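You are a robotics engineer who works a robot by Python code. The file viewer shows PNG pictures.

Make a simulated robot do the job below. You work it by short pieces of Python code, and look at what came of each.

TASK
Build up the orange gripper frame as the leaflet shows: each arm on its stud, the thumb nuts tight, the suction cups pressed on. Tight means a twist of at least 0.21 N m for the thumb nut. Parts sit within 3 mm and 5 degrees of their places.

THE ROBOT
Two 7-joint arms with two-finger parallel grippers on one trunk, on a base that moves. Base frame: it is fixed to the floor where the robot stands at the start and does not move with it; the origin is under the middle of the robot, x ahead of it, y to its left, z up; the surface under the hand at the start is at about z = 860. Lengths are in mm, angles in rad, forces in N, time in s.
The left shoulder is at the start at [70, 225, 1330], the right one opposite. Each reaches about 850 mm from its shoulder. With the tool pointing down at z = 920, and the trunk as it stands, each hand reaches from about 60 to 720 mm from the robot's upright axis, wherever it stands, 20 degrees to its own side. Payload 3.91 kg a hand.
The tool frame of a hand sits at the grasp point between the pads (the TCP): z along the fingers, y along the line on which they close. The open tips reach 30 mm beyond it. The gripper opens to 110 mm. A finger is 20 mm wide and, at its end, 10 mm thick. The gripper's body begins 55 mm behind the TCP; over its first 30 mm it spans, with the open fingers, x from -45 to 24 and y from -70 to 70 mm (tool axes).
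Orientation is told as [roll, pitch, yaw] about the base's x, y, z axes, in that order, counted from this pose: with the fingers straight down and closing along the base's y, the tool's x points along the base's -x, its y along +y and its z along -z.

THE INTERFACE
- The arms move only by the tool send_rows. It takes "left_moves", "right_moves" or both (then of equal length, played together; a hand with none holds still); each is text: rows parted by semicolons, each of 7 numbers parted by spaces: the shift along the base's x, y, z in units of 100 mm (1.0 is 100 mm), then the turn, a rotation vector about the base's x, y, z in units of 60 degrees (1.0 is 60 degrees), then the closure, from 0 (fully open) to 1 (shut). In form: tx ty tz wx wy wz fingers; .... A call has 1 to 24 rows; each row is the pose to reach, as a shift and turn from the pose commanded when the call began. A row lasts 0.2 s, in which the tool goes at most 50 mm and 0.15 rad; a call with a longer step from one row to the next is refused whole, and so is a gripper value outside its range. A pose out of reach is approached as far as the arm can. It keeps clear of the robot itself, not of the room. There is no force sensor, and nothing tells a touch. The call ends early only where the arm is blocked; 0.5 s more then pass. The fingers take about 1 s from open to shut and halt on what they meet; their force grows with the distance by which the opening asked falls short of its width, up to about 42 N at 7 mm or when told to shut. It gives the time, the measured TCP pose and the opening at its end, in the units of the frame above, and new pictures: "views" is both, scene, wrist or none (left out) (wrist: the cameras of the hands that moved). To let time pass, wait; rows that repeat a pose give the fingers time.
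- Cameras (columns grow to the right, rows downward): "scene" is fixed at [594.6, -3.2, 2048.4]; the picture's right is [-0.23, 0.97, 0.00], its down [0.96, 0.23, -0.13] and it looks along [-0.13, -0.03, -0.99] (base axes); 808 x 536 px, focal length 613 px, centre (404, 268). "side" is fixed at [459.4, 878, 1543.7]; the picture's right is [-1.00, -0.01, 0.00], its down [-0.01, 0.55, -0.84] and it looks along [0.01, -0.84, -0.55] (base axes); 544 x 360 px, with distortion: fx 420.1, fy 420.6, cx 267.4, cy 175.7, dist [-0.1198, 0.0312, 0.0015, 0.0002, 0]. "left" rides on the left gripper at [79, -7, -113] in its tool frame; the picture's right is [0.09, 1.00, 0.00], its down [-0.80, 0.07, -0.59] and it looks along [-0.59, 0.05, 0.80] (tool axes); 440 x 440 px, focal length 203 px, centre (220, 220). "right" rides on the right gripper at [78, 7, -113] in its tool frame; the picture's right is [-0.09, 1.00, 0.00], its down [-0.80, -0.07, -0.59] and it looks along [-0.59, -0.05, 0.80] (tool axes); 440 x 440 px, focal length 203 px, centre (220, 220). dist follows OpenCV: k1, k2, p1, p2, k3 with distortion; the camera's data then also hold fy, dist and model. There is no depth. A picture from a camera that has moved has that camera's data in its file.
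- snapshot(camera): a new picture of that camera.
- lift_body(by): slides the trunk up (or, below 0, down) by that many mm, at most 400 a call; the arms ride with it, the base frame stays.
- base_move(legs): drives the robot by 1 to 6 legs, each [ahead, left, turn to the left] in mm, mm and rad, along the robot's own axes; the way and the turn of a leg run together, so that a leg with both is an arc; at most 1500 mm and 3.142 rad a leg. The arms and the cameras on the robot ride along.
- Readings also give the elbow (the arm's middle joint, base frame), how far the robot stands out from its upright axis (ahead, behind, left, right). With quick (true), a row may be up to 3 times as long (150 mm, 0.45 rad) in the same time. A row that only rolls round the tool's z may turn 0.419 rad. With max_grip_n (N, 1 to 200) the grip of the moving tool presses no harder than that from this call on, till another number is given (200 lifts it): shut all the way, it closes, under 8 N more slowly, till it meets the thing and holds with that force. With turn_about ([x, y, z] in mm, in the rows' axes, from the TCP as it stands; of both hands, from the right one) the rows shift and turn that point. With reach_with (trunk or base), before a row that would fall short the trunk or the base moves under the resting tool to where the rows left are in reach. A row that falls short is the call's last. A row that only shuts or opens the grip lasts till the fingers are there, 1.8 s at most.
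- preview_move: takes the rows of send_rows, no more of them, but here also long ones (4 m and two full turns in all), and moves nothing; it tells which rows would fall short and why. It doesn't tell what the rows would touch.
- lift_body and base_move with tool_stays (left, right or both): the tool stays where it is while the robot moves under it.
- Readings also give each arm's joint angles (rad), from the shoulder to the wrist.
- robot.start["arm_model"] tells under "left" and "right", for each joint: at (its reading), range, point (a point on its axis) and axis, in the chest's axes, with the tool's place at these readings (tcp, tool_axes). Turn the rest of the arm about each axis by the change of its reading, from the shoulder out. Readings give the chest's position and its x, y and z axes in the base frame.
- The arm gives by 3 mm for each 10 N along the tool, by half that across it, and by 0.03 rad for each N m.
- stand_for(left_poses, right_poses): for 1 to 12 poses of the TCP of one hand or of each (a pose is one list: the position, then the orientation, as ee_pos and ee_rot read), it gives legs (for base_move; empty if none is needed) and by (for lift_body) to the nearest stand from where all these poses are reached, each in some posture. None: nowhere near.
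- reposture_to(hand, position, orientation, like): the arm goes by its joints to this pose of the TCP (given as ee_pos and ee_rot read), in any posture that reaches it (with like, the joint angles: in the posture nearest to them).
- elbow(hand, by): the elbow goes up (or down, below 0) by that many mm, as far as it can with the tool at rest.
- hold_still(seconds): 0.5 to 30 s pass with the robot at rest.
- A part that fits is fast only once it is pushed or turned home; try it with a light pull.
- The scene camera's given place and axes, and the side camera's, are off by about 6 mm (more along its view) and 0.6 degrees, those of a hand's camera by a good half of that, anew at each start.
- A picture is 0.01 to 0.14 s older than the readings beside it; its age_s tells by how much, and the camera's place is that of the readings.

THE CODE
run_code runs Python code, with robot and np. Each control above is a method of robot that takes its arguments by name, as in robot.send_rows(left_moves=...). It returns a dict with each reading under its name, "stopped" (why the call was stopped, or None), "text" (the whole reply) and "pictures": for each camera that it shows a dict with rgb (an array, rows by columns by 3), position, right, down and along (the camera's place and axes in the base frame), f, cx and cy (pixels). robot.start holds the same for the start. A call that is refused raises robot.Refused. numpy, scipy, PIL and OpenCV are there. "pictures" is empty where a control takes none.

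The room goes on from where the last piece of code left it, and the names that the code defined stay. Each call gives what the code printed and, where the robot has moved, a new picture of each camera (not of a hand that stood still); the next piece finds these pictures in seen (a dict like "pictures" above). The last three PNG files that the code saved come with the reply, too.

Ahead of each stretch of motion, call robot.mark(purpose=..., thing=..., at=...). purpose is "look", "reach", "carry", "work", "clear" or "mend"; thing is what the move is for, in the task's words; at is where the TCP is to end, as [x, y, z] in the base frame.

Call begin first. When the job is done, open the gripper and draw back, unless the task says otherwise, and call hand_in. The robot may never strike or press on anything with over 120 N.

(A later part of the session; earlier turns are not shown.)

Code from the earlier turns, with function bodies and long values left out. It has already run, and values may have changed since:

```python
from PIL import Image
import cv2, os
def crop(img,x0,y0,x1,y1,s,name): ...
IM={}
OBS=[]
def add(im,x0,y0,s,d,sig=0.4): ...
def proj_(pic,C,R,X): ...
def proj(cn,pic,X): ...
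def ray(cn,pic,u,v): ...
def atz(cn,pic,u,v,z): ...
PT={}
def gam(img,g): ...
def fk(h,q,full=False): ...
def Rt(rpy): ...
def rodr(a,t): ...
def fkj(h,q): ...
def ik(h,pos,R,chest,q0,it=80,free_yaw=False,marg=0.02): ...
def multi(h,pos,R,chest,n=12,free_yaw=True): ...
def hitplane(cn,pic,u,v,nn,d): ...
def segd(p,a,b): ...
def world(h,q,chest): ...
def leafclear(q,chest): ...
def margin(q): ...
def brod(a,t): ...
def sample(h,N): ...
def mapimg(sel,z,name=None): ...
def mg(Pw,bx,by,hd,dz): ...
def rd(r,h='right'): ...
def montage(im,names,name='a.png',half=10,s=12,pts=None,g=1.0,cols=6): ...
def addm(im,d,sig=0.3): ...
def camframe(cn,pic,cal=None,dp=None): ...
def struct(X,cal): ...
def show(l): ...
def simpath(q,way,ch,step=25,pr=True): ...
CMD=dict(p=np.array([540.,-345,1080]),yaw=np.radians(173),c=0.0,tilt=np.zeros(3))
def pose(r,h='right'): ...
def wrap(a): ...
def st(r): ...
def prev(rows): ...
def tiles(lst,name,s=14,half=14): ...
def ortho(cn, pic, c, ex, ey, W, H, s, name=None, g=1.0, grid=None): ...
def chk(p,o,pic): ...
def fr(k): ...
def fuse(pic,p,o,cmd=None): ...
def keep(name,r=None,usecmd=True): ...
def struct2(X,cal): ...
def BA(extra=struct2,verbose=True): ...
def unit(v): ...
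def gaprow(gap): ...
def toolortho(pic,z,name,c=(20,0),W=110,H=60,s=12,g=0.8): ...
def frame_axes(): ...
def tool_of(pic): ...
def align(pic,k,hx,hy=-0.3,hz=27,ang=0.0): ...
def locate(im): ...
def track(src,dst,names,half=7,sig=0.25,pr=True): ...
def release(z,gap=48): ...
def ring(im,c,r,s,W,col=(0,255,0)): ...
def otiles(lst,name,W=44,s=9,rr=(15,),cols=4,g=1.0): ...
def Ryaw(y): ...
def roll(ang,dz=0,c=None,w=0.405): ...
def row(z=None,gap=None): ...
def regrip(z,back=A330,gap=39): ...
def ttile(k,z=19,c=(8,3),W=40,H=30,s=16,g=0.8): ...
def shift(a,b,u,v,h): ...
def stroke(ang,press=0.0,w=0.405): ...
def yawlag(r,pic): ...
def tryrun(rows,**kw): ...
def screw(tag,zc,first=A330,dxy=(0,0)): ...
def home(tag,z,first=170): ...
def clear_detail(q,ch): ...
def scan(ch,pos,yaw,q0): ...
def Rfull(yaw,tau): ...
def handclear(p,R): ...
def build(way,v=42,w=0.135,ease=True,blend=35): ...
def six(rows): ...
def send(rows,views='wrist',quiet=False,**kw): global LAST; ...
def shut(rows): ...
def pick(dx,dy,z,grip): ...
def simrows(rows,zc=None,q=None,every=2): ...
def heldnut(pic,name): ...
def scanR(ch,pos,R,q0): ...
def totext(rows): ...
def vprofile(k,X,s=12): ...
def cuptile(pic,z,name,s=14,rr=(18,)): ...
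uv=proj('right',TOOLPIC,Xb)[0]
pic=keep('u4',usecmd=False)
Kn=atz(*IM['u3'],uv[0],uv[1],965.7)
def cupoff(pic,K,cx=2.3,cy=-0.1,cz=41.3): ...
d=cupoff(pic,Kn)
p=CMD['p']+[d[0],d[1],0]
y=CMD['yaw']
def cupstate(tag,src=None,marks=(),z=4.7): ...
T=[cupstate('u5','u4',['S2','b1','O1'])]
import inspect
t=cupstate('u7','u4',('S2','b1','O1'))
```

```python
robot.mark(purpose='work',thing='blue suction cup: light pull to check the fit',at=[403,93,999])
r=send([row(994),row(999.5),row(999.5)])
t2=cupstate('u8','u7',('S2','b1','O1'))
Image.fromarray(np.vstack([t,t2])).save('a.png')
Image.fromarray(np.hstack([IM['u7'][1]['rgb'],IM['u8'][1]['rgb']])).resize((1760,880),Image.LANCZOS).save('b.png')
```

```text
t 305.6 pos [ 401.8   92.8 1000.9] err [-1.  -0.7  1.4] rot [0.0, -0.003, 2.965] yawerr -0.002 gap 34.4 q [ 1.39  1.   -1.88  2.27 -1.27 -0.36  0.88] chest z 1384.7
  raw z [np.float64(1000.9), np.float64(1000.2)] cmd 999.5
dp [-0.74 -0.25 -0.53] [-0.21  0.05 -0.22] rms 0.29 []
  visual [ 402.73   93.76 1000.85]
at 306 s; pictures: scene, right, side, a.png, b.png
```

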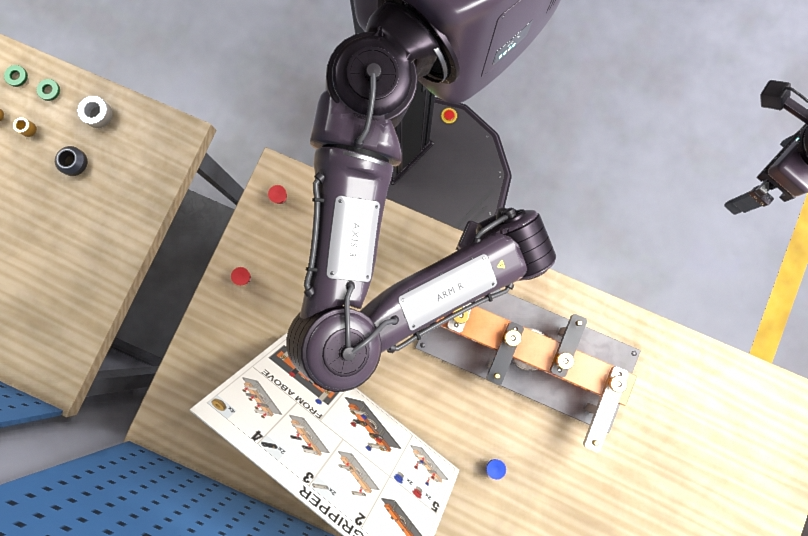

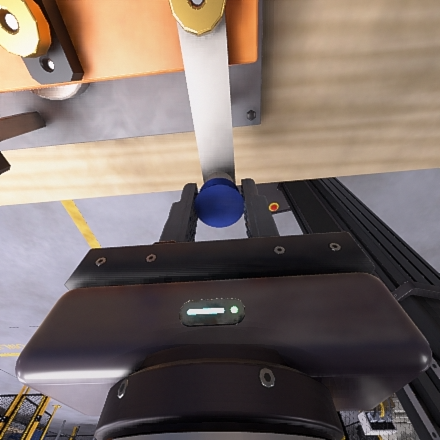

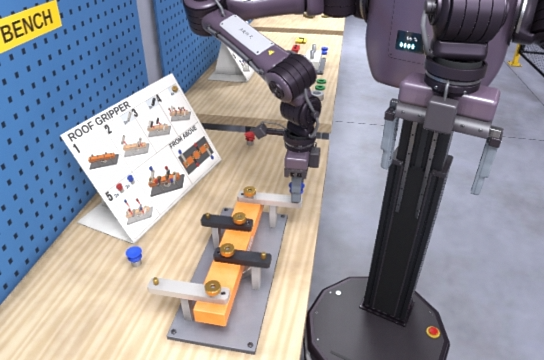

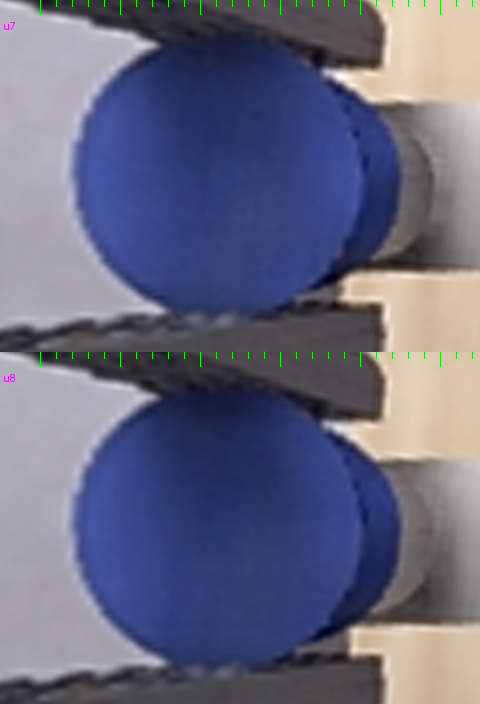

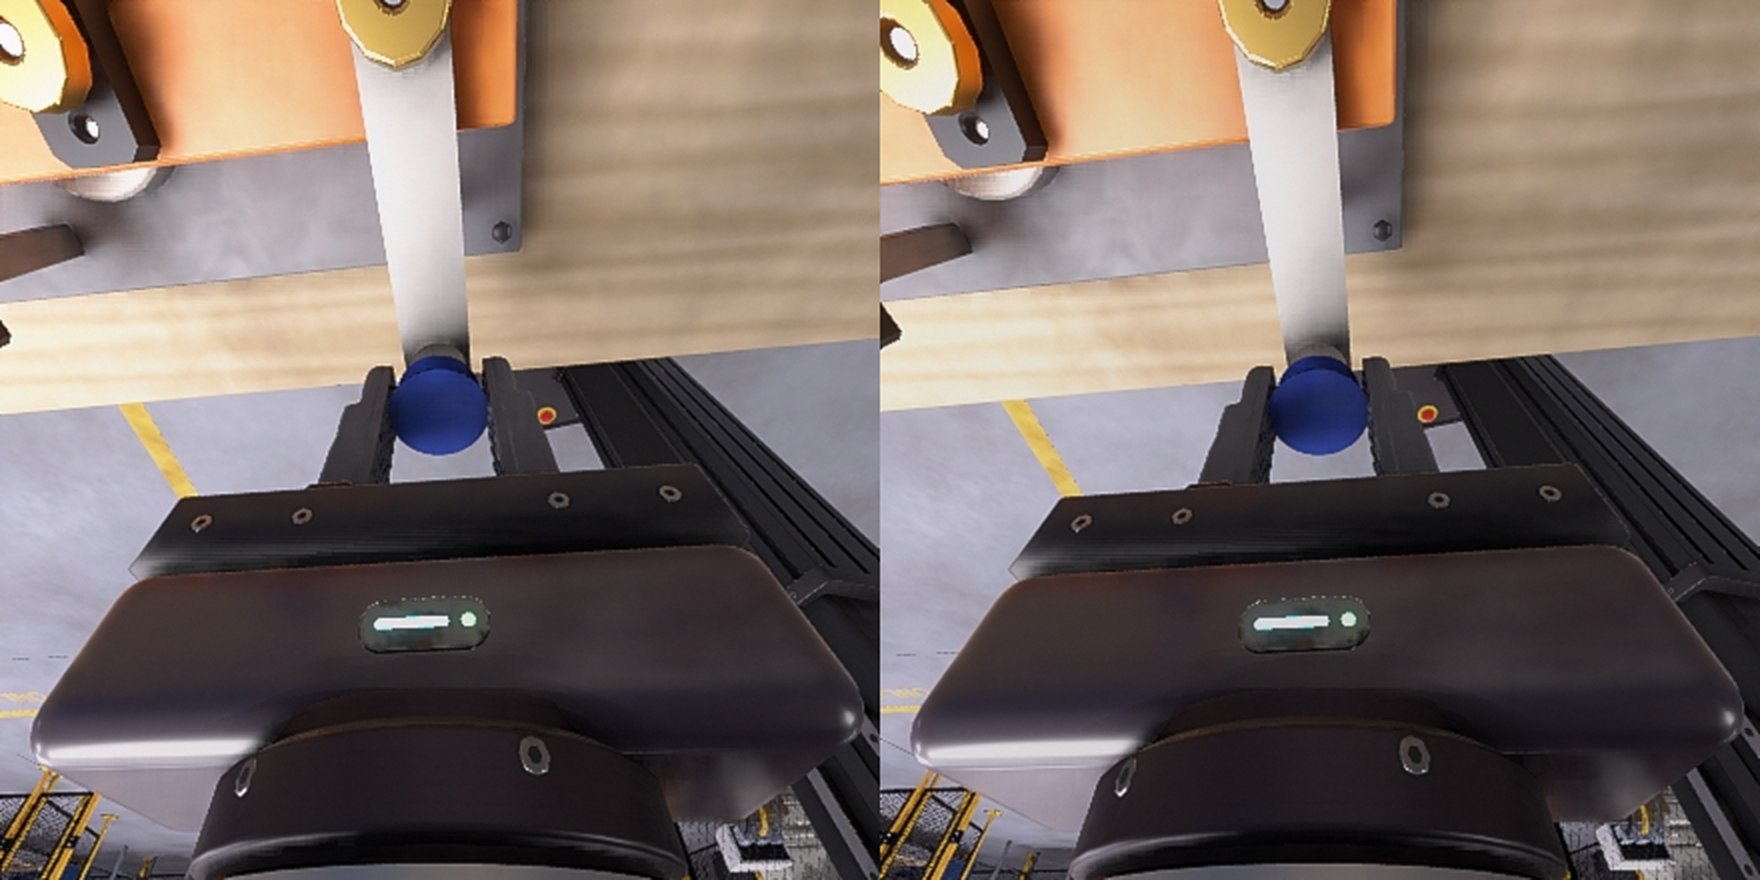

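```python
for k in IM:
    if k[0]=='u':
        p=IM[k][1]; 
        try: v=tool_of(p)[0]
        except Exception as e: v=None
        print(k,[np.round(a,1) for a in p['raw']],v)
print(list(IM.keys()))
```

```text
u0 [array([512.8,  77.6, 989.1]), array([512.4,  78.1, 988.3])] [512.62  77.83 988.72]
u1 [array([ 448.7, -352. ,  939.5]), array([ 449.6, -351.7,  940.6]), array([ 448.2, -354.1,  940. ])] [ 448.82 -352.59  940.02]
u2 [array([ 445.6, -354.4,  898.4]), array([ 446.2, -353.5,  897. ]), array([ 448. , -354.2,  896. ])] [ 446.58 -354.01  897.14]
u3 [array([ 401.,   94., 1044.]), array([ 401.2,   94.1, 1043.5])] [ 401.09   94.02 1043.37]
u4 [array([ 400.1,   92.4, 1011.3]), array([ 401.6,   92.5, 1010.5])] [ 402.01   92.88 1009.8 ]
u5 [array([401.5,  93.1, 999.8]), array([402.2,  93.6, 999.8])] [ 402.62   93.89 1000.19]
u6 [array([402.2,  91.8, 996.5]), array([401.5,  92.7, 994.8])] [402.55  93.62 996.04]
u7 [array([402.1,  91.9, 996.4]), array([401.4,  93.4, 995.9])] [402.42  93.7  996.53]
u8 [array([ 401.8,   92.8, 1000.9]), array([ 402.3,   93.6, 1000.2])] [ 402.73   93.76 1000.85]
['scene0', 'right0', 'left0', 'side0', 'right1', 'left1', 'right2', 'scene2', 'right3', 'g1', 'h1', 'h2', 'h3', 'a1', 'g2', 'h4', 'h5', 'h6', 'h7', 'c1', 'g3', 'h8', 'h9', 'h10', 'd1', 'g4', 'h11', 'h12', 'h13', 'n1', 'n2', 'n3', 'n4', 'n5', 'n6', 'n7', 'n8', 'n9', 'n10', 'm0', 'm1', 'm2', 'm3', 'q1', 'q2', 'q3', 'q4', 'qs0', 'qs1', 'qs2', 'qs3', 'qh', 'r1', 'r2', 'r3', 'r4', 'rs0', 'rs1', 'rs2', 'rs3', 'rh', 't1', 't2', 't3', 't4', 't5', 't6', 'ts0', 'ts1', 'ts2', 'ts3', 'th', 'sideX', 'u0', 'u1', 'u2', 'sceneX', 'u3', 'u4', 'u5', 'u6', 'u7', 'u8']
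at 306 s; pictures: none, as the robot has not moved
```

```python
def shift(a,b,box):
    x0,y0,x1,y1=box
    A=cv2.cvtColor(IM[a][1]['rgb'],cv2.COLOR_RGB2GRAY).astype(np.float32); B=cv2.cvtColor(IM[b][1]['rgb'],cv2.COLOR_RGB2GRAY).astype(np.float32)
    W=np.array([[1,0,x0],[0,1,y0]],np.float32)
    try:
        cc,W=cv2.findTransformECC(A[y0:y1,x0:x1].copy(),B,W,cv2.MOTION_TRANSLATION,(3,100,1e-5),None,3)
    except Exception as e: return None
    return np.round(W[:,2]-[x0,y0],2)
for a,b in [('u5','u6'),('u6','u7'),('u7','u8'),('u5','u8')]:
    print(a,b,'nut1',shift(a,b,(165,5,230,45)),'nut2',shift(a,b,(8,5,60,80)),'corner',shift(a,b,(240,50,275,75)),'bolt',shift(a,b,(238,100,270,130)),'cup',shift(a,b,(196,172,245,230)))
ims=[]
for k in ['u3','u4','u5','u6','u7','u8']:
    ims.append(np.array(crop(IM[k][1]['rgb'],185,140,255,235,6,'c.png')))
Image.fromarray(np.vstack([np.hstack(ims[:3]),np.hstack(ims[3:])])).save('a.png')
ims=[]
for k in ['right1','right2','g1','g2','g3','g4']:
    p=IM[k][1]
    for nm in ['Ab','Cb','Db','Bb']:
        uv=proj(*IM[k],PT[nm])[0]
        d=np.linalg.norm(p['position']-PT[nm])
        if 20<uv[0]<420 and 20<uv[1]<420 and d<260: 
            print(k,nm,uv,d); u,v=int(uv[0]),int(uv[1]); ims.append(np.array(crop(p['rgb'],u-18,v-18,u+18,v+18,10,'c.png')))
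Image.fromarray(np.hstack(ims[:5])).save('b.png')
```

```text
u5 u6 nut1 [-0.32 -1.04] nut2 [-5.35 -1.15] corner [ 0.39 -0.12] bolt [-0.03  0.69] cup [-0.07  0.1 ]
u6 u7 nut1 [0.08 0.03] nut2 [0.31 0.02] corner [0.02 0.26] bolt [0.06 0.19] cup [0.08 0.02]
u7 u8 nut1 [0.42 1.19] nut2 [5.62 1.16] corner [-0.24  0.05] bolt [ 0.25 -0.76] cup [ 0.19 -0.08]
u5 u8 nut1 [0.18 0.13] nut2 [0.61 0.04] corner [0.15 0.24] bolt [0.26 0.1 ] cup [0.07 0.02]
g1 Bb [227.63 282.23] 208.52370246838737
g2 Ab [198.64  33.01] 123.15812182140503
g2 Cb [209.03 307.72] 246.17044967246898
g2 Db [411.89 121.13] 164.17896799516944
g3 Cb [225.96 255.51] 178.33424751092866
g4 Db [211.71 123.07] 123.91385692705592
at 306 s; pictures: a.png, c.png, b.png
```

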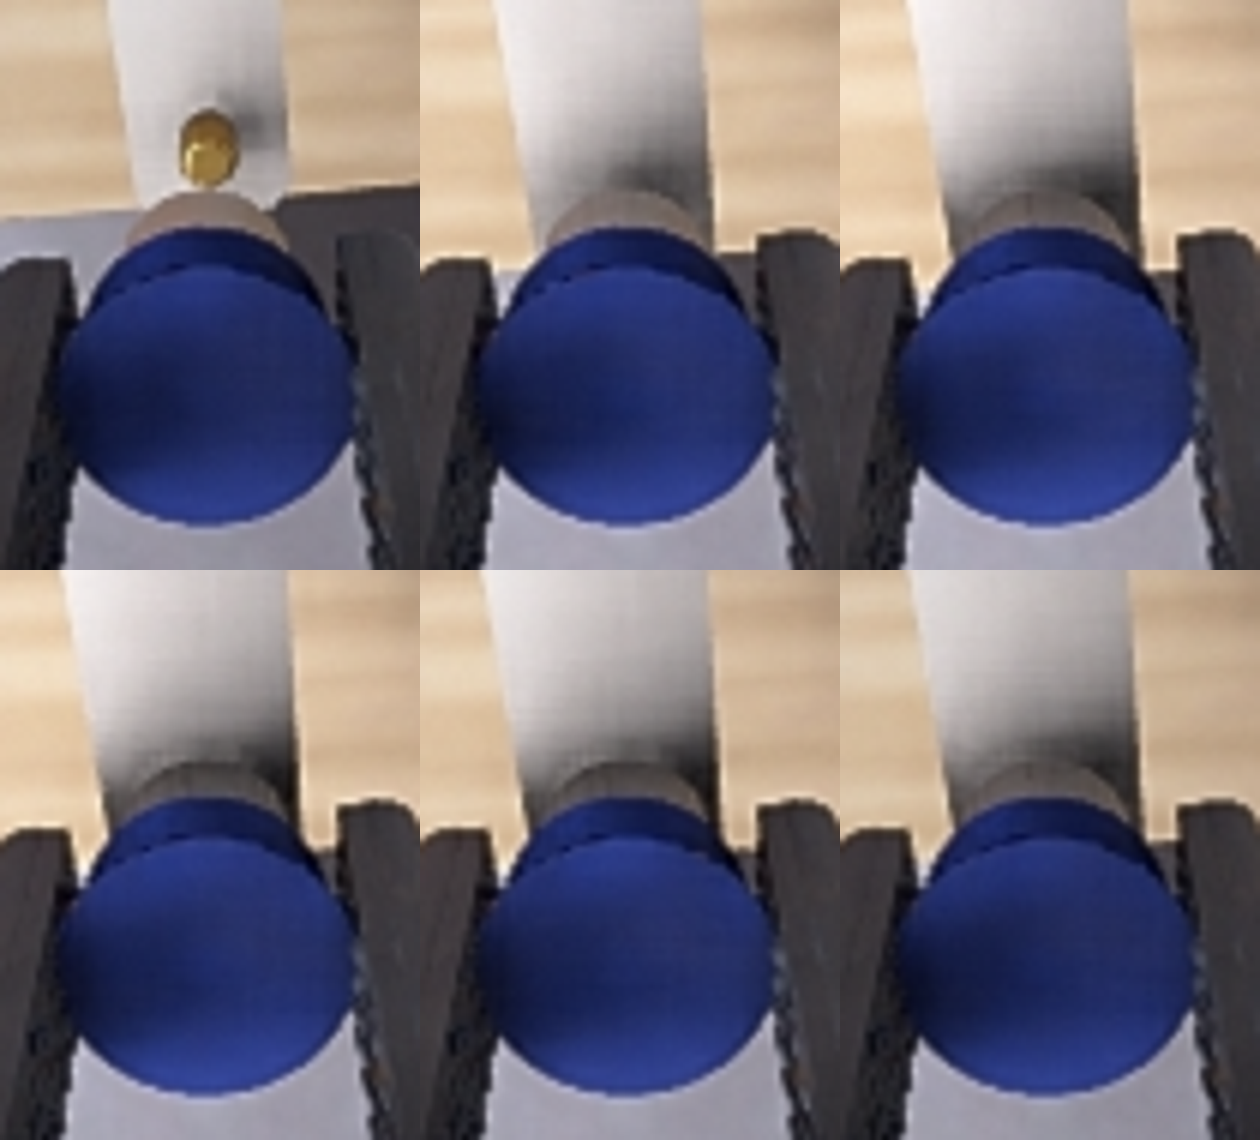

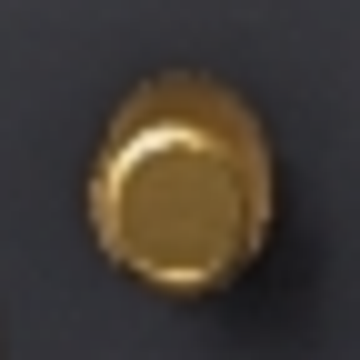

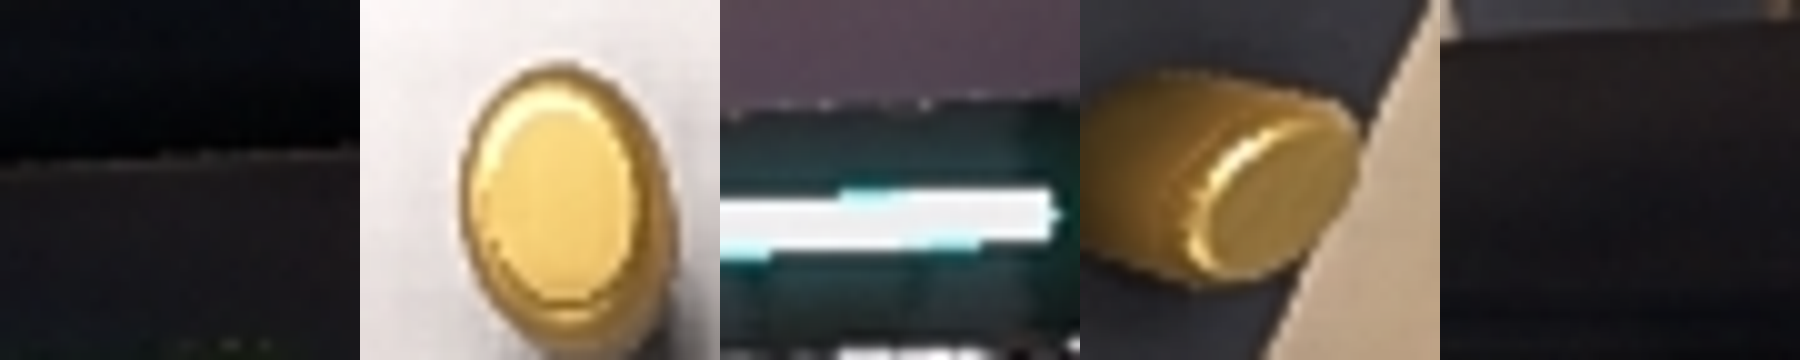

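```python
robot.mark(purpose='work',thing='blue suction cup: lift clear and press home again',at=[403,93,995])
r=send([row(1006),row(1010),row(1006),row(999),row(995.5)])
def rel(tag,ref='u8',zref=1000.8,box=(8,5,60,80),k=1.305):
    pic=keep(tag,usecmd=False); s=shift(ref,tag,box); c=shift(ref,tag,(196,172,245,230)); b=shift(ref,tag,(238,100,270,130)); n=shift(ref,tag,(165,5,230,45))
    print('cmd',CMD['p'][2].round(1),'raw',[round(a[2],1) for a in pic['raw']],'shift',s,'bolt',b,'nut1',n,'cup',c,'z~',None if s is None else round(zref+(s[0]-b[0])/(k*0.96),2))
rel('u9')
```

```text
t 307.0 pos [401.6  93.9 996.4] err [-1.2  0.4  0.9] rot [0.007, 0.001, 2.964] yawerr -0.003 gap 34.4 q [ 1.38  0.99 -1.88  2.26 -1.27 -0.37  0.87] chest z 1384.8
cmd 995.5 raw [np.float64(996.4), np.float64(995.6)] shift [-5.95 -1.13] bolt [-0.28  0.61] nut1 [-0.51 -1.16] cup [-0.11  0.08] z~ 996.27
at 307 s; pictures: scene, right, side
```

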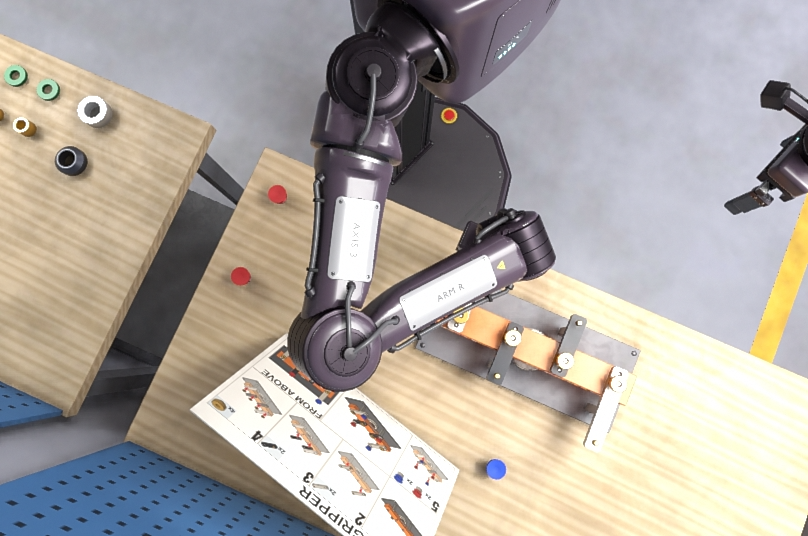

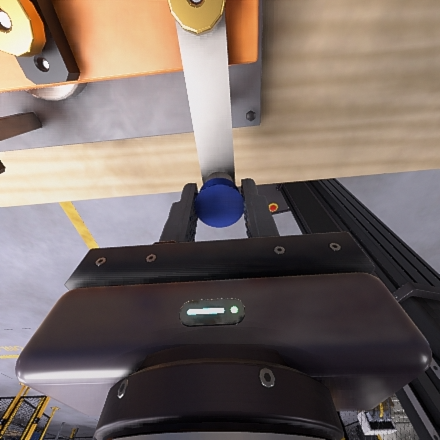

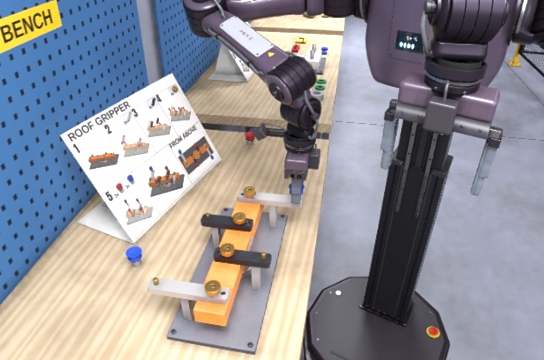

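```python
r=send([row(988),row(983),row(981),row(981)])
rel('u10')
ims=[np.array(crop(IM[k][1]['rgb'],185,140,255,235,6,'a.png')) for k in ['u7','u9','u10']]
Image.fromarray(np.hstack(ims)).save('a.png')
```

```text
t 307.8 pos [401.5  94.  996.2] err [-1.3  0.5 15.2] rot [0.002, 0.005, 2.965] yawerr -0.002 gap 34.4 q [ 1.37  0.99 -1.87  2.24 -1.27 -0.37  0.87] chest z 1384.8
cmd 981.0 raw [np.float64(996.2), np.float64(996.6)] shift [-4.63 -0.93] bolt [0.63 1.08] nut1 [-0.25 -0.96] cup [-0.01  0.2 ] z~ 996.6
at 308 s; pictures: scene, side, a.png
```

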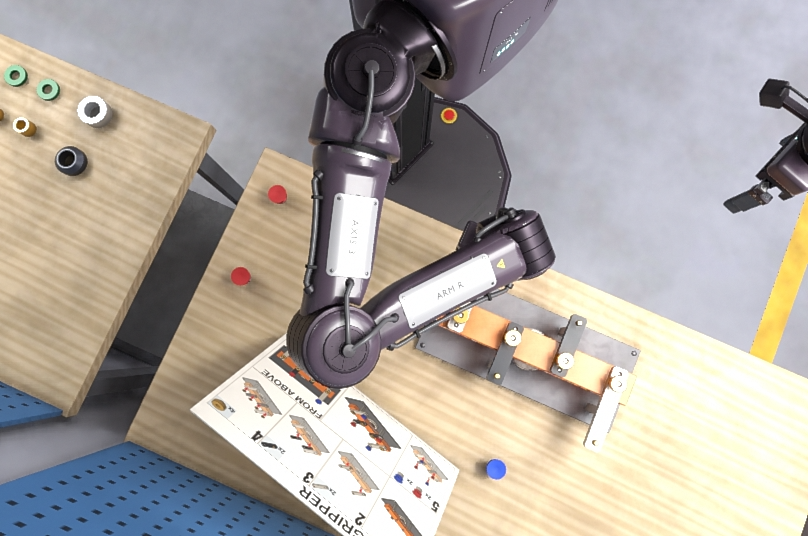

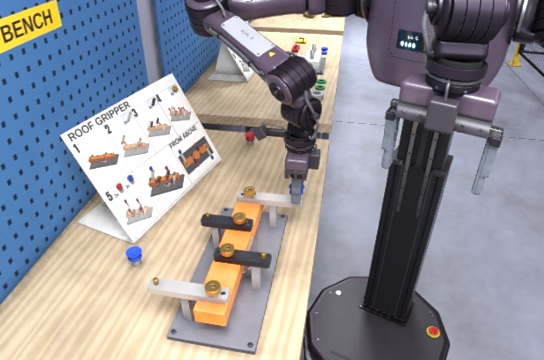

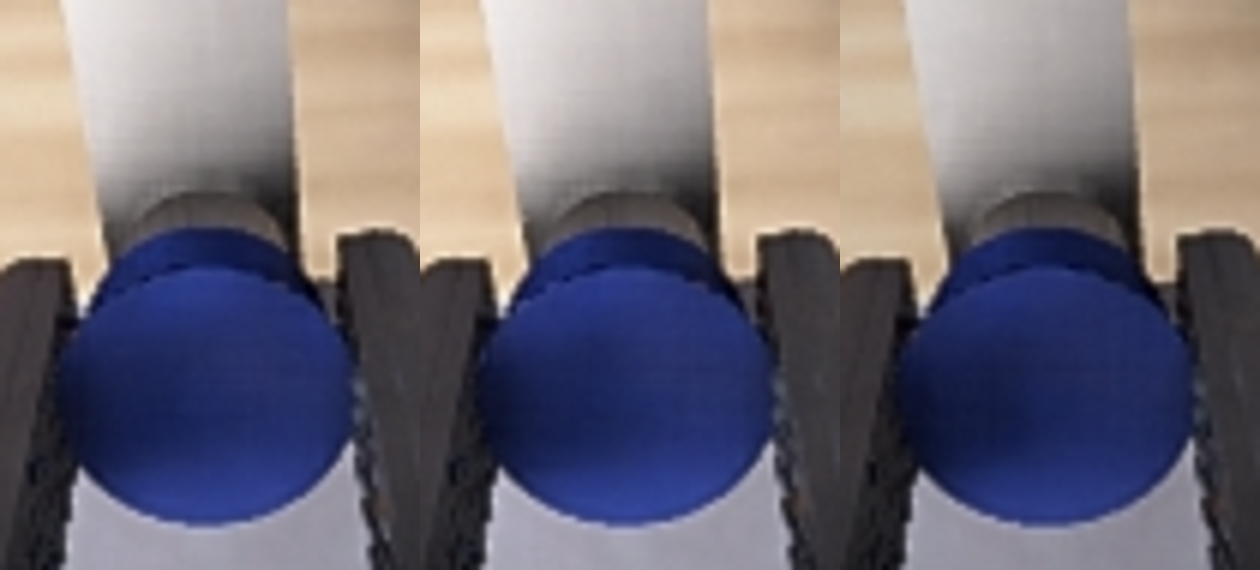

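```python
robot.mark(purpose='work',thing='blue suction cup: light pull to check the fit',at=[403,93,997])
r=send([row(989),row(995),row(996.8)])
rel('u11')
```

```text
t 308.6 pos [401.6  94.  996.3] err [-1.2  0.5 -0.5] rot [0.005, -0.001, 2.966] yawerr -0.001 gap 34.4 q [ 1.37  1.   -1.87  2.26 -1.27 -0.38  0.87] chest z 1382.8
cmd 996.8 raw [np.float64(996.3), np.float64(996.1)] shift [-5.15 -1.  ] bolt [0.47 0.68] nut1 [-0.22 -1.03] cup [-0.    0.18] z~ 996.31
at 309 s; pictures: scene, side
```

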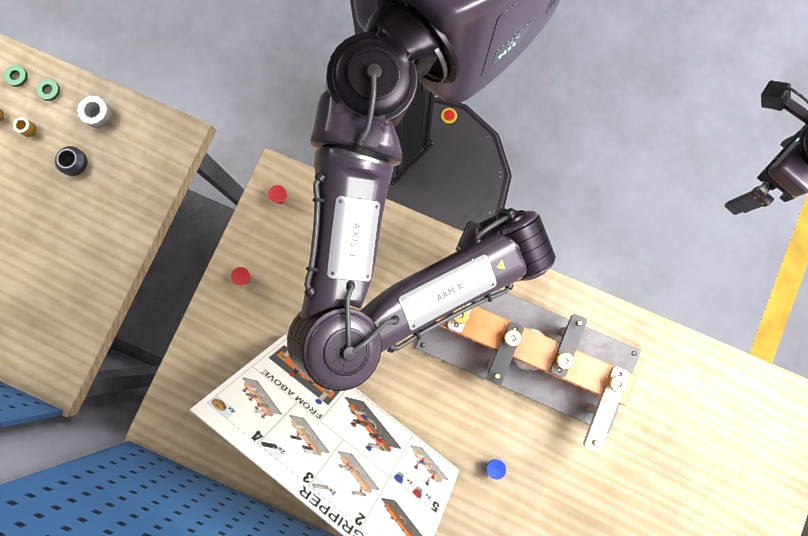

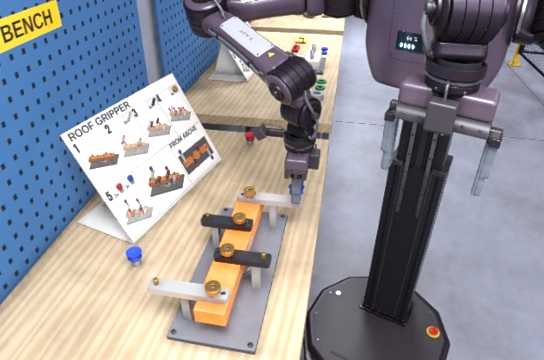

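```python
r=send([row(997.8)])
rel('u12')
```

```text
t 309.0 pos [401.6  94.  996.3] err [-1.2  0.5 -1.5] rot [0.003, -0.001, 2.966] yawerr -0.001 gap 34.4 q [ 1.37  1.   -1.87  2.26 -1.27 -0.38  0.87] chest z 1383.2
cmd 997.8 raw [np.float64(996.3), np.float64(996.1)] shift [-5.22 -0.99] bolt [0.55 0.58] nut1 [-0.26 -1.09] cup [-0.    0.16] z~ 996.19
at 309 s; pictures: scene, side
```

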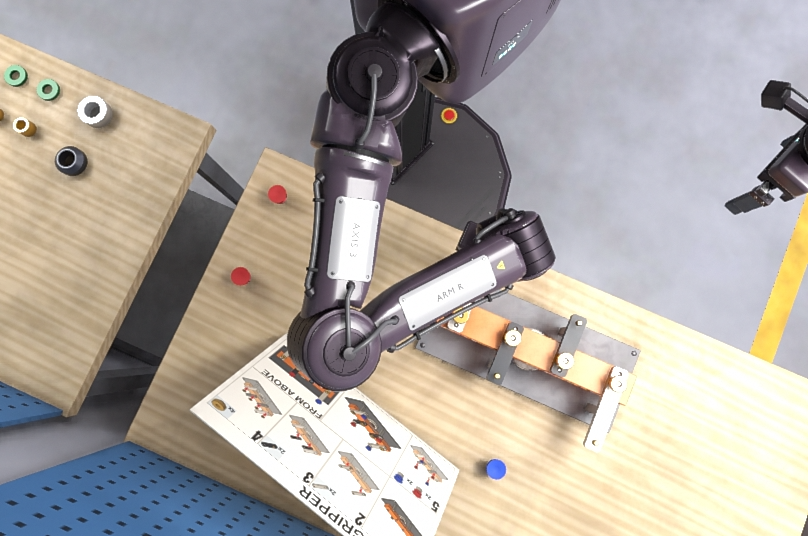

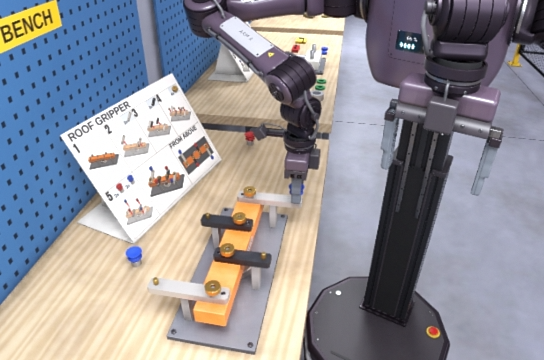

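```python
robot.mark(purpose='clear',thing='blue suction cup on the grey arm',at=[403,93,1035])
r=send([row(997.8,56)])
rel('u13')
ims=[np.array(crop(IM[k][1]['rgb'],175,140,265,235,6,'a.png')) for k in ['u12','u13']]
Image.fromarray(np.hstack(ims)).save('a.png')
```

```text
t 310.4 pos [401.9  93.5 998.2] err [-0.9  0.   0.4] rot [0.005, -0.003, 2.966] yawerr -0.001 gap 56.3 q [ 1.38  1.   -1.87  2.26 -1.27 -0.37  0.87] chest z 1384.0
cmd 997.8 raw [np.float64(998.2), np.float64(997.4)] shift [-2.18  1.4 ] bolt [-0.28  1.17] nut1 [-0.18  1.74] cup [0.13 0.  ] z~ 999.28
at 310 s; pictures: scene, right, side, a.png
```

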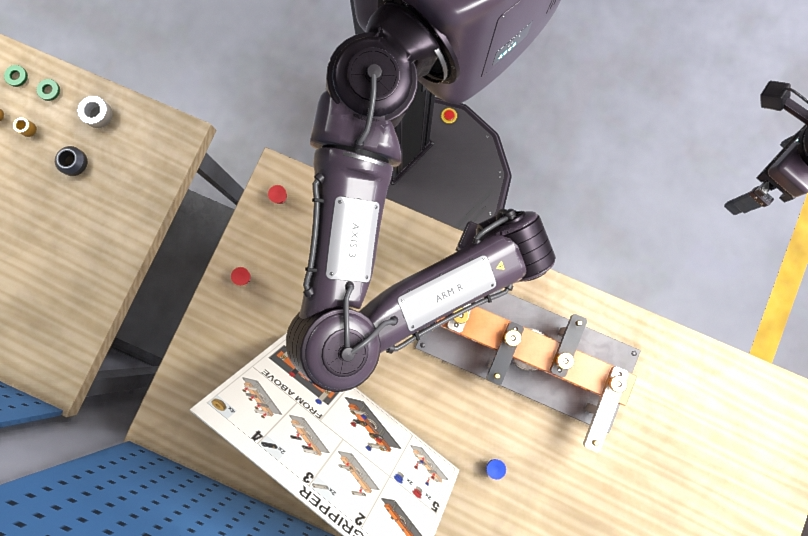

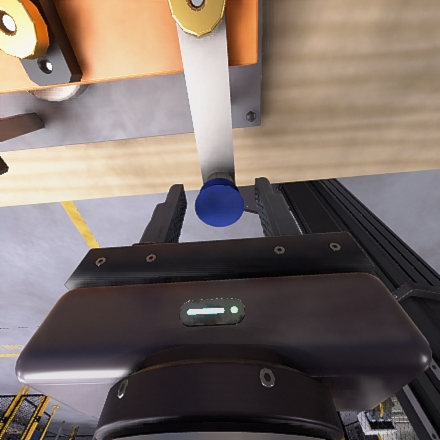

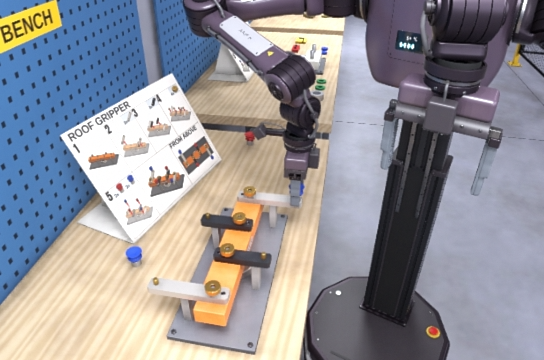

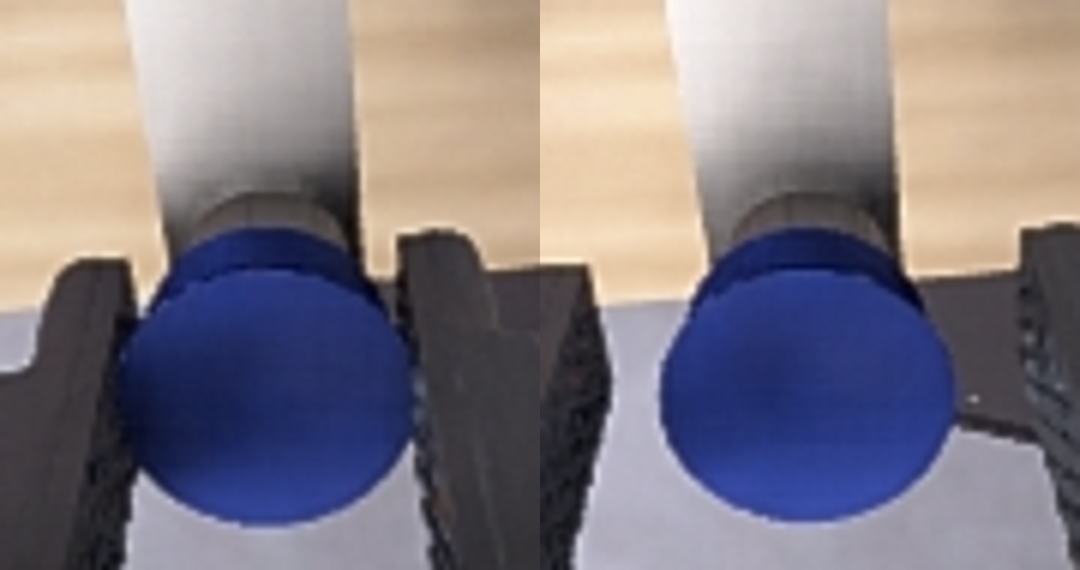

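```python
CMD['p']=CMD['p']+np.array([0.5,0.3,1.0])
R2=PT['R2']
rows=build([(CMD['p'][0],CMD['p'][1],1046),(440,-60,1035),(520,-270,975),(R2[0],R2[1]+0.0,940)],blend=30)
print(rows[:,:3].round(0))
robot.mark(purpose='reach',thing='red suction cup',at=[535,-345,896])
r=tryrun(rows)
pic=keep('v1'); cuptile(pic,pic['pT'][2]-893,'a.png'); print(pic['raw'])
```

```text
[[ 403.   94. 1021.]
 [ 409.   70. 1044.]
 [ 418.   31. 1041.]
 [ 428.   -9. 1039.]
 [ 437.  -48. 1035.]
 [ 450.  -86. 1028.]
 [ 464. -122. 1017.]
 [ 478. -159. 1007.]
 [ 492. -196.  996.]
 [ 506. -232.  986.]
 [ 518. -269.  974.]
 [ 527. -305.  959.]
 [ 533. -332.  946.]
 [ 535. -345.  940.]]
14 right hand would fall short: row 4, 5, 6, 7, 8, 9, 10, 11, 12, 13, 14 (row 4: joint 4 at its end (1 is at the shoulder); short by 27.0 mm and 0.0 rad; another posture of the arm reaches the last pose; with reach_with the robot looks for a place from which the rows are in reach)
Traceback (most recent call last):
  File "code116", line 6, in <module>
    r=tryrun(rows)
  File "code68", line 4, in tryrun
    if 'every row' not in tx: raise RuntimeError('short')
                              ^^^^^^^^^^^^^^^^^^^^^^^^^^^
RuntimeError: short
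at 310 s; pictures: scene, side
```

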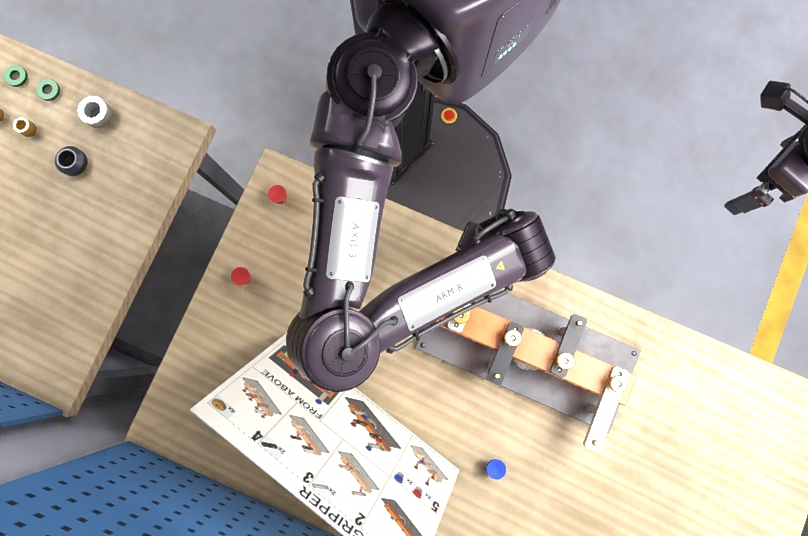

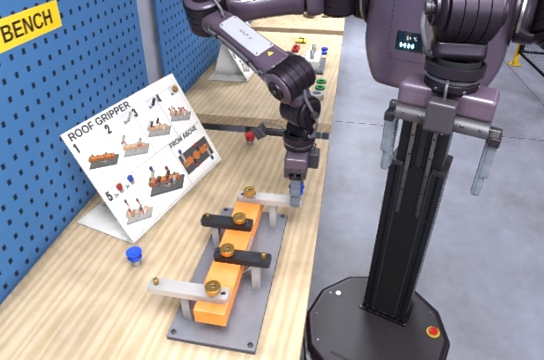

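```python
rows=build([(CMD['p'][0]+2,CMD['p'][1],1042),(500,0,1038),(525,-200,1000),(R2[0],R2[1],940)],blend=16)
print(rows[:,:3].round(0))
r=tryrun(rows)
pic=keep('v1'); cuptile(pic,pic['pT'][2]-893,'a.png'); print(pic['raw'])
```

```text
[[ 404.   94. 1020.]
 [ 422.   77. 1041.]
 [ 449.   50. 1040.]
 [ 477.   23. 1039.]
 [ 500.   -8. 1036.]
 [ 506.  -46. 1029.]
 [ 510.  -84. 1022.]
 [ 515. -122. 1015.]
 [ 520. -160. 1008.]
 [ 525. -197. 1000.]
 [ 527. -234.  986.]
 [ 530. -270.  971.]
 [ 532. -306.  956.]
 [ 534. -333.  945.]
 [ 535. -345.  940.]]
15 every row is in reach
t 313.9 pos [ 535.8 -343.   937.7] err [ 0.6  2.1 -2.3] rot [0.003, -0.003, 2.966] yawerr -0.001 gap 56.3 q [ 1.07  2.3  -2.31  1.93 -0.42 -0.01 -0.86] chest z 1385.8
[array([ 535.8, -343. ,  937.7]), array([ 534.56, -344.69,  937.83]), array([ 535.17, -345.07,  940.  ])]
at 314 s; pictures: scene, right, side, a.png
```

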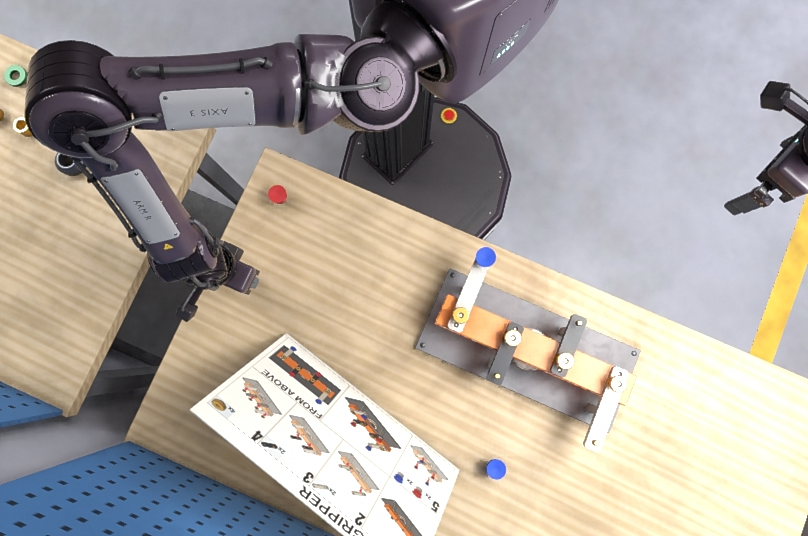

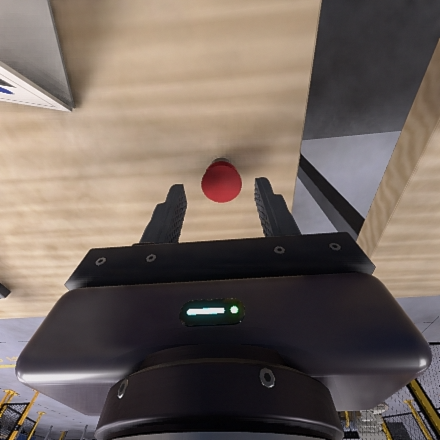

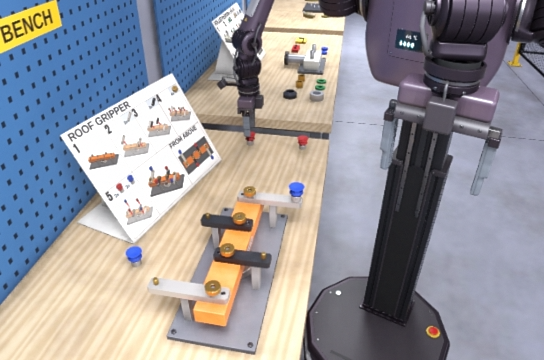

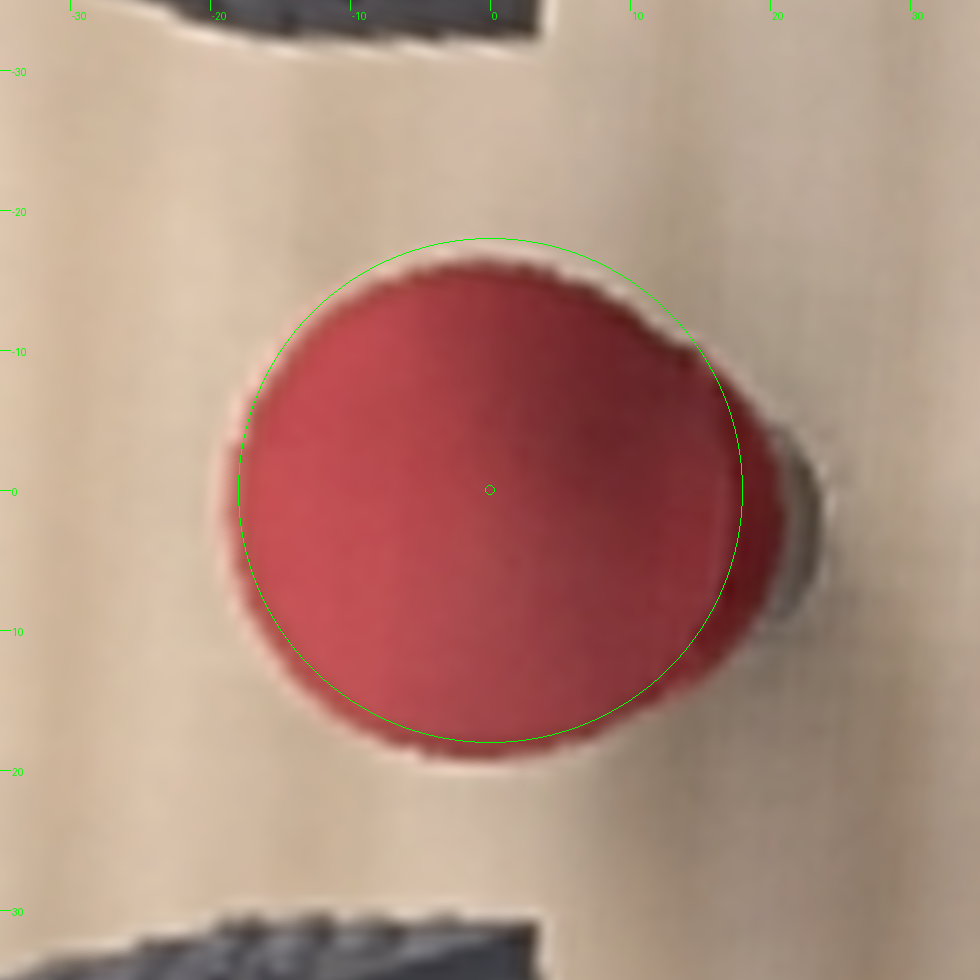

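```python
CMD['p'][2]-=2.0
r=pick(0.5,1.3,897.3,40)
pic=keep('v2',usecmd=False); print(pic['raw'])
t=ttile('v2',z=4.7,c=(5,0),W=60,H=44,s=8); t0=ttile('u2',z=4.7,c=(5,0),W=60,H=44,s=8)
Image.fromarray(np.vstack([t0,t])).resize((960,1408),Image.BICUBIC).save('a.png')
```

```text
5 every row is in reach
t 316.4 pos [ 534.8 -346.6  897.3] err [-0.6 -0.2  0. ] rot [0.002, 0.002, 2.966] yawerr -0.001 gap 34.6 q [ 1.19  2.2  -2.48  1.83 -0.35 -0.03 -0.85] chest z 1384.9
[array([ 534.8, -346.6,  897.3]), array([ 533.68, -346.91,  898.17])]
at 316 s; pictures: scene, right, side, a.png
```

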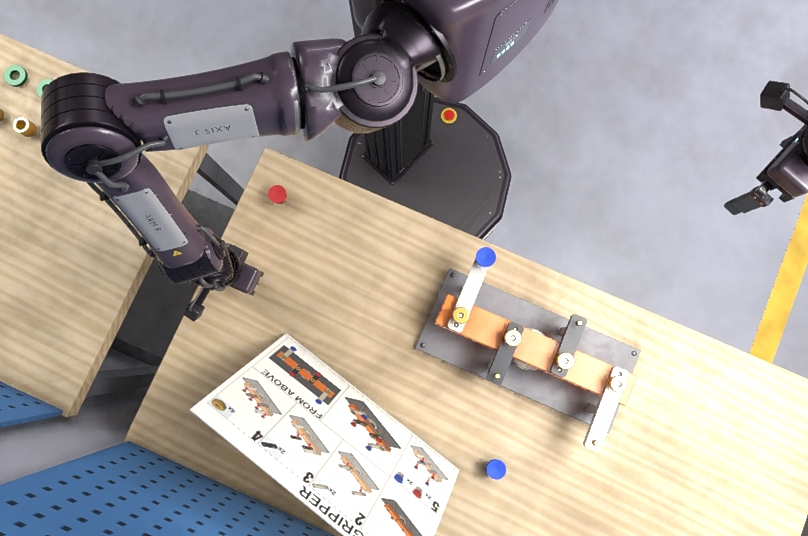

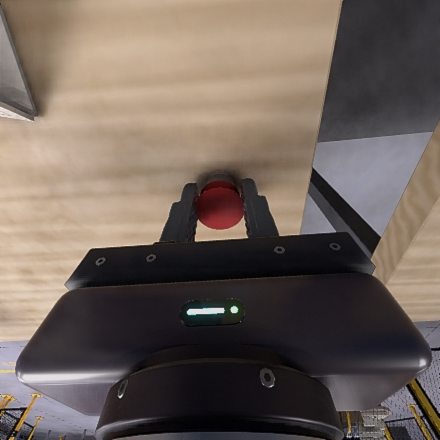

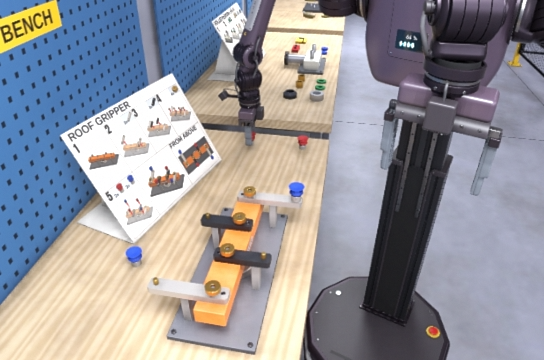

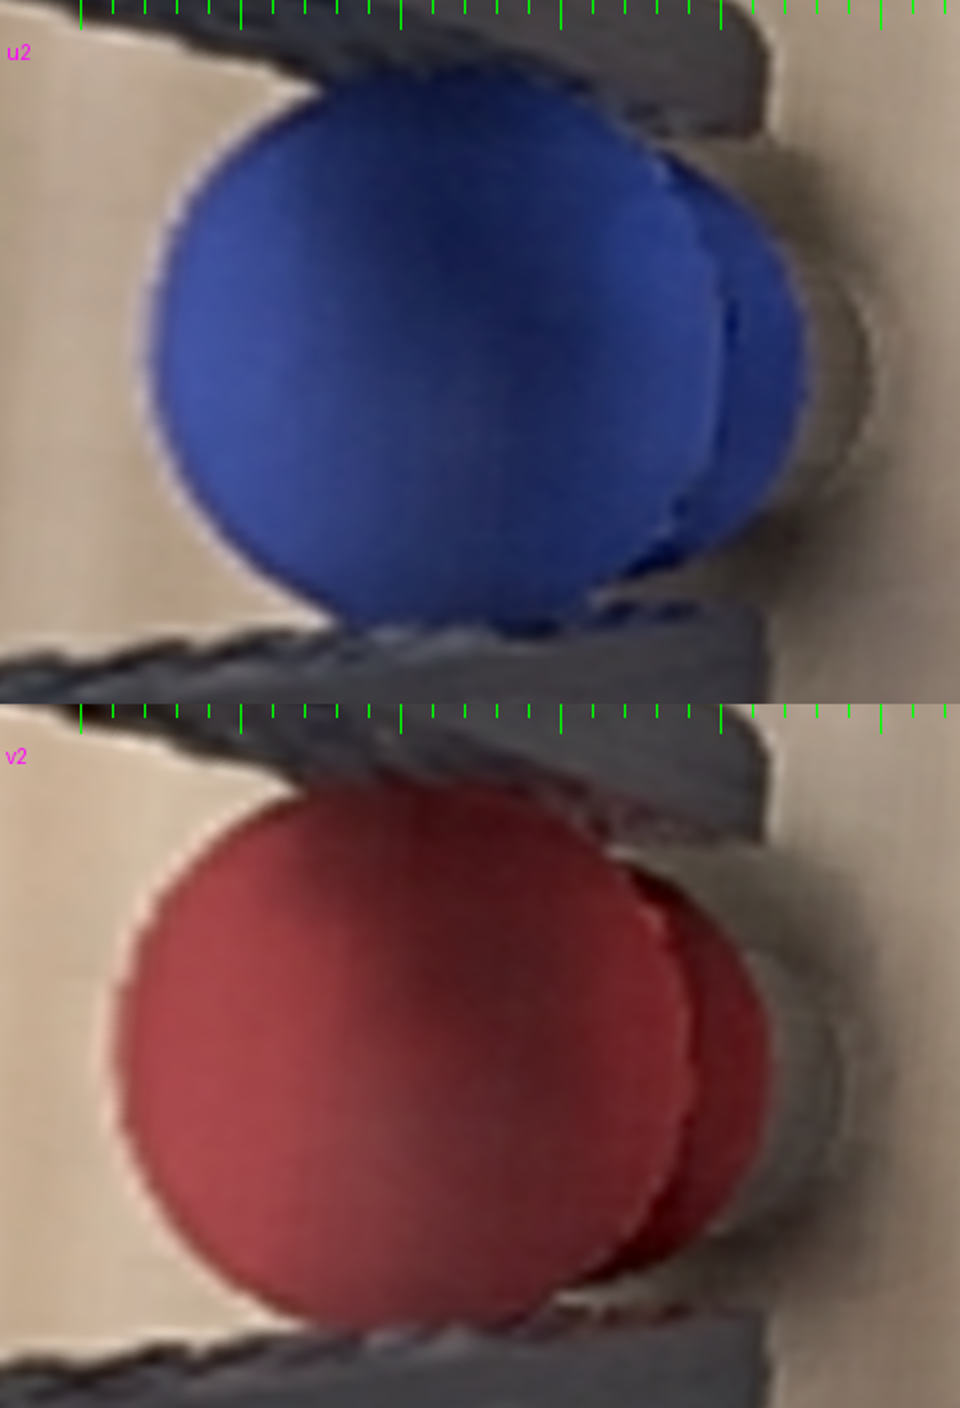

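```python
K2=np.array([600.6,162.9,965.7])
p=CMD['p'].copy()
rows=build([(p[0],p[1],945),(528,-200,1000),(560,30,1040),(K2[0],K2[1],1043)],blend=30)
robot.mark(purpose='carry',thing='red suction cup to the black arm',at=[601,163,996])
r=tryrun(rows)
pic=keep('v3',usecmd=False); print(pic['raw']); cuptile(pic,pic['pT'][2]-965.7,'b.png',rr=(5,))
```

```text
16 every row is in reach
t 320.2 pos [ 600.9  164.  1043. ] err [0.3 1.1 0. ] rot [0.0, 0.002, 2.963] yawerr -0.004 gap 34.6 q [ 1.49  1.1  -1.7   1.71 -1.37 -0.07  0.26] chest z 1385.3
[array([ 600.9,  164. , 1043. ]), array([ 601.24,  162.44, 1042.38])]
at 320 s; pictures: scene, right, side, b.png
```

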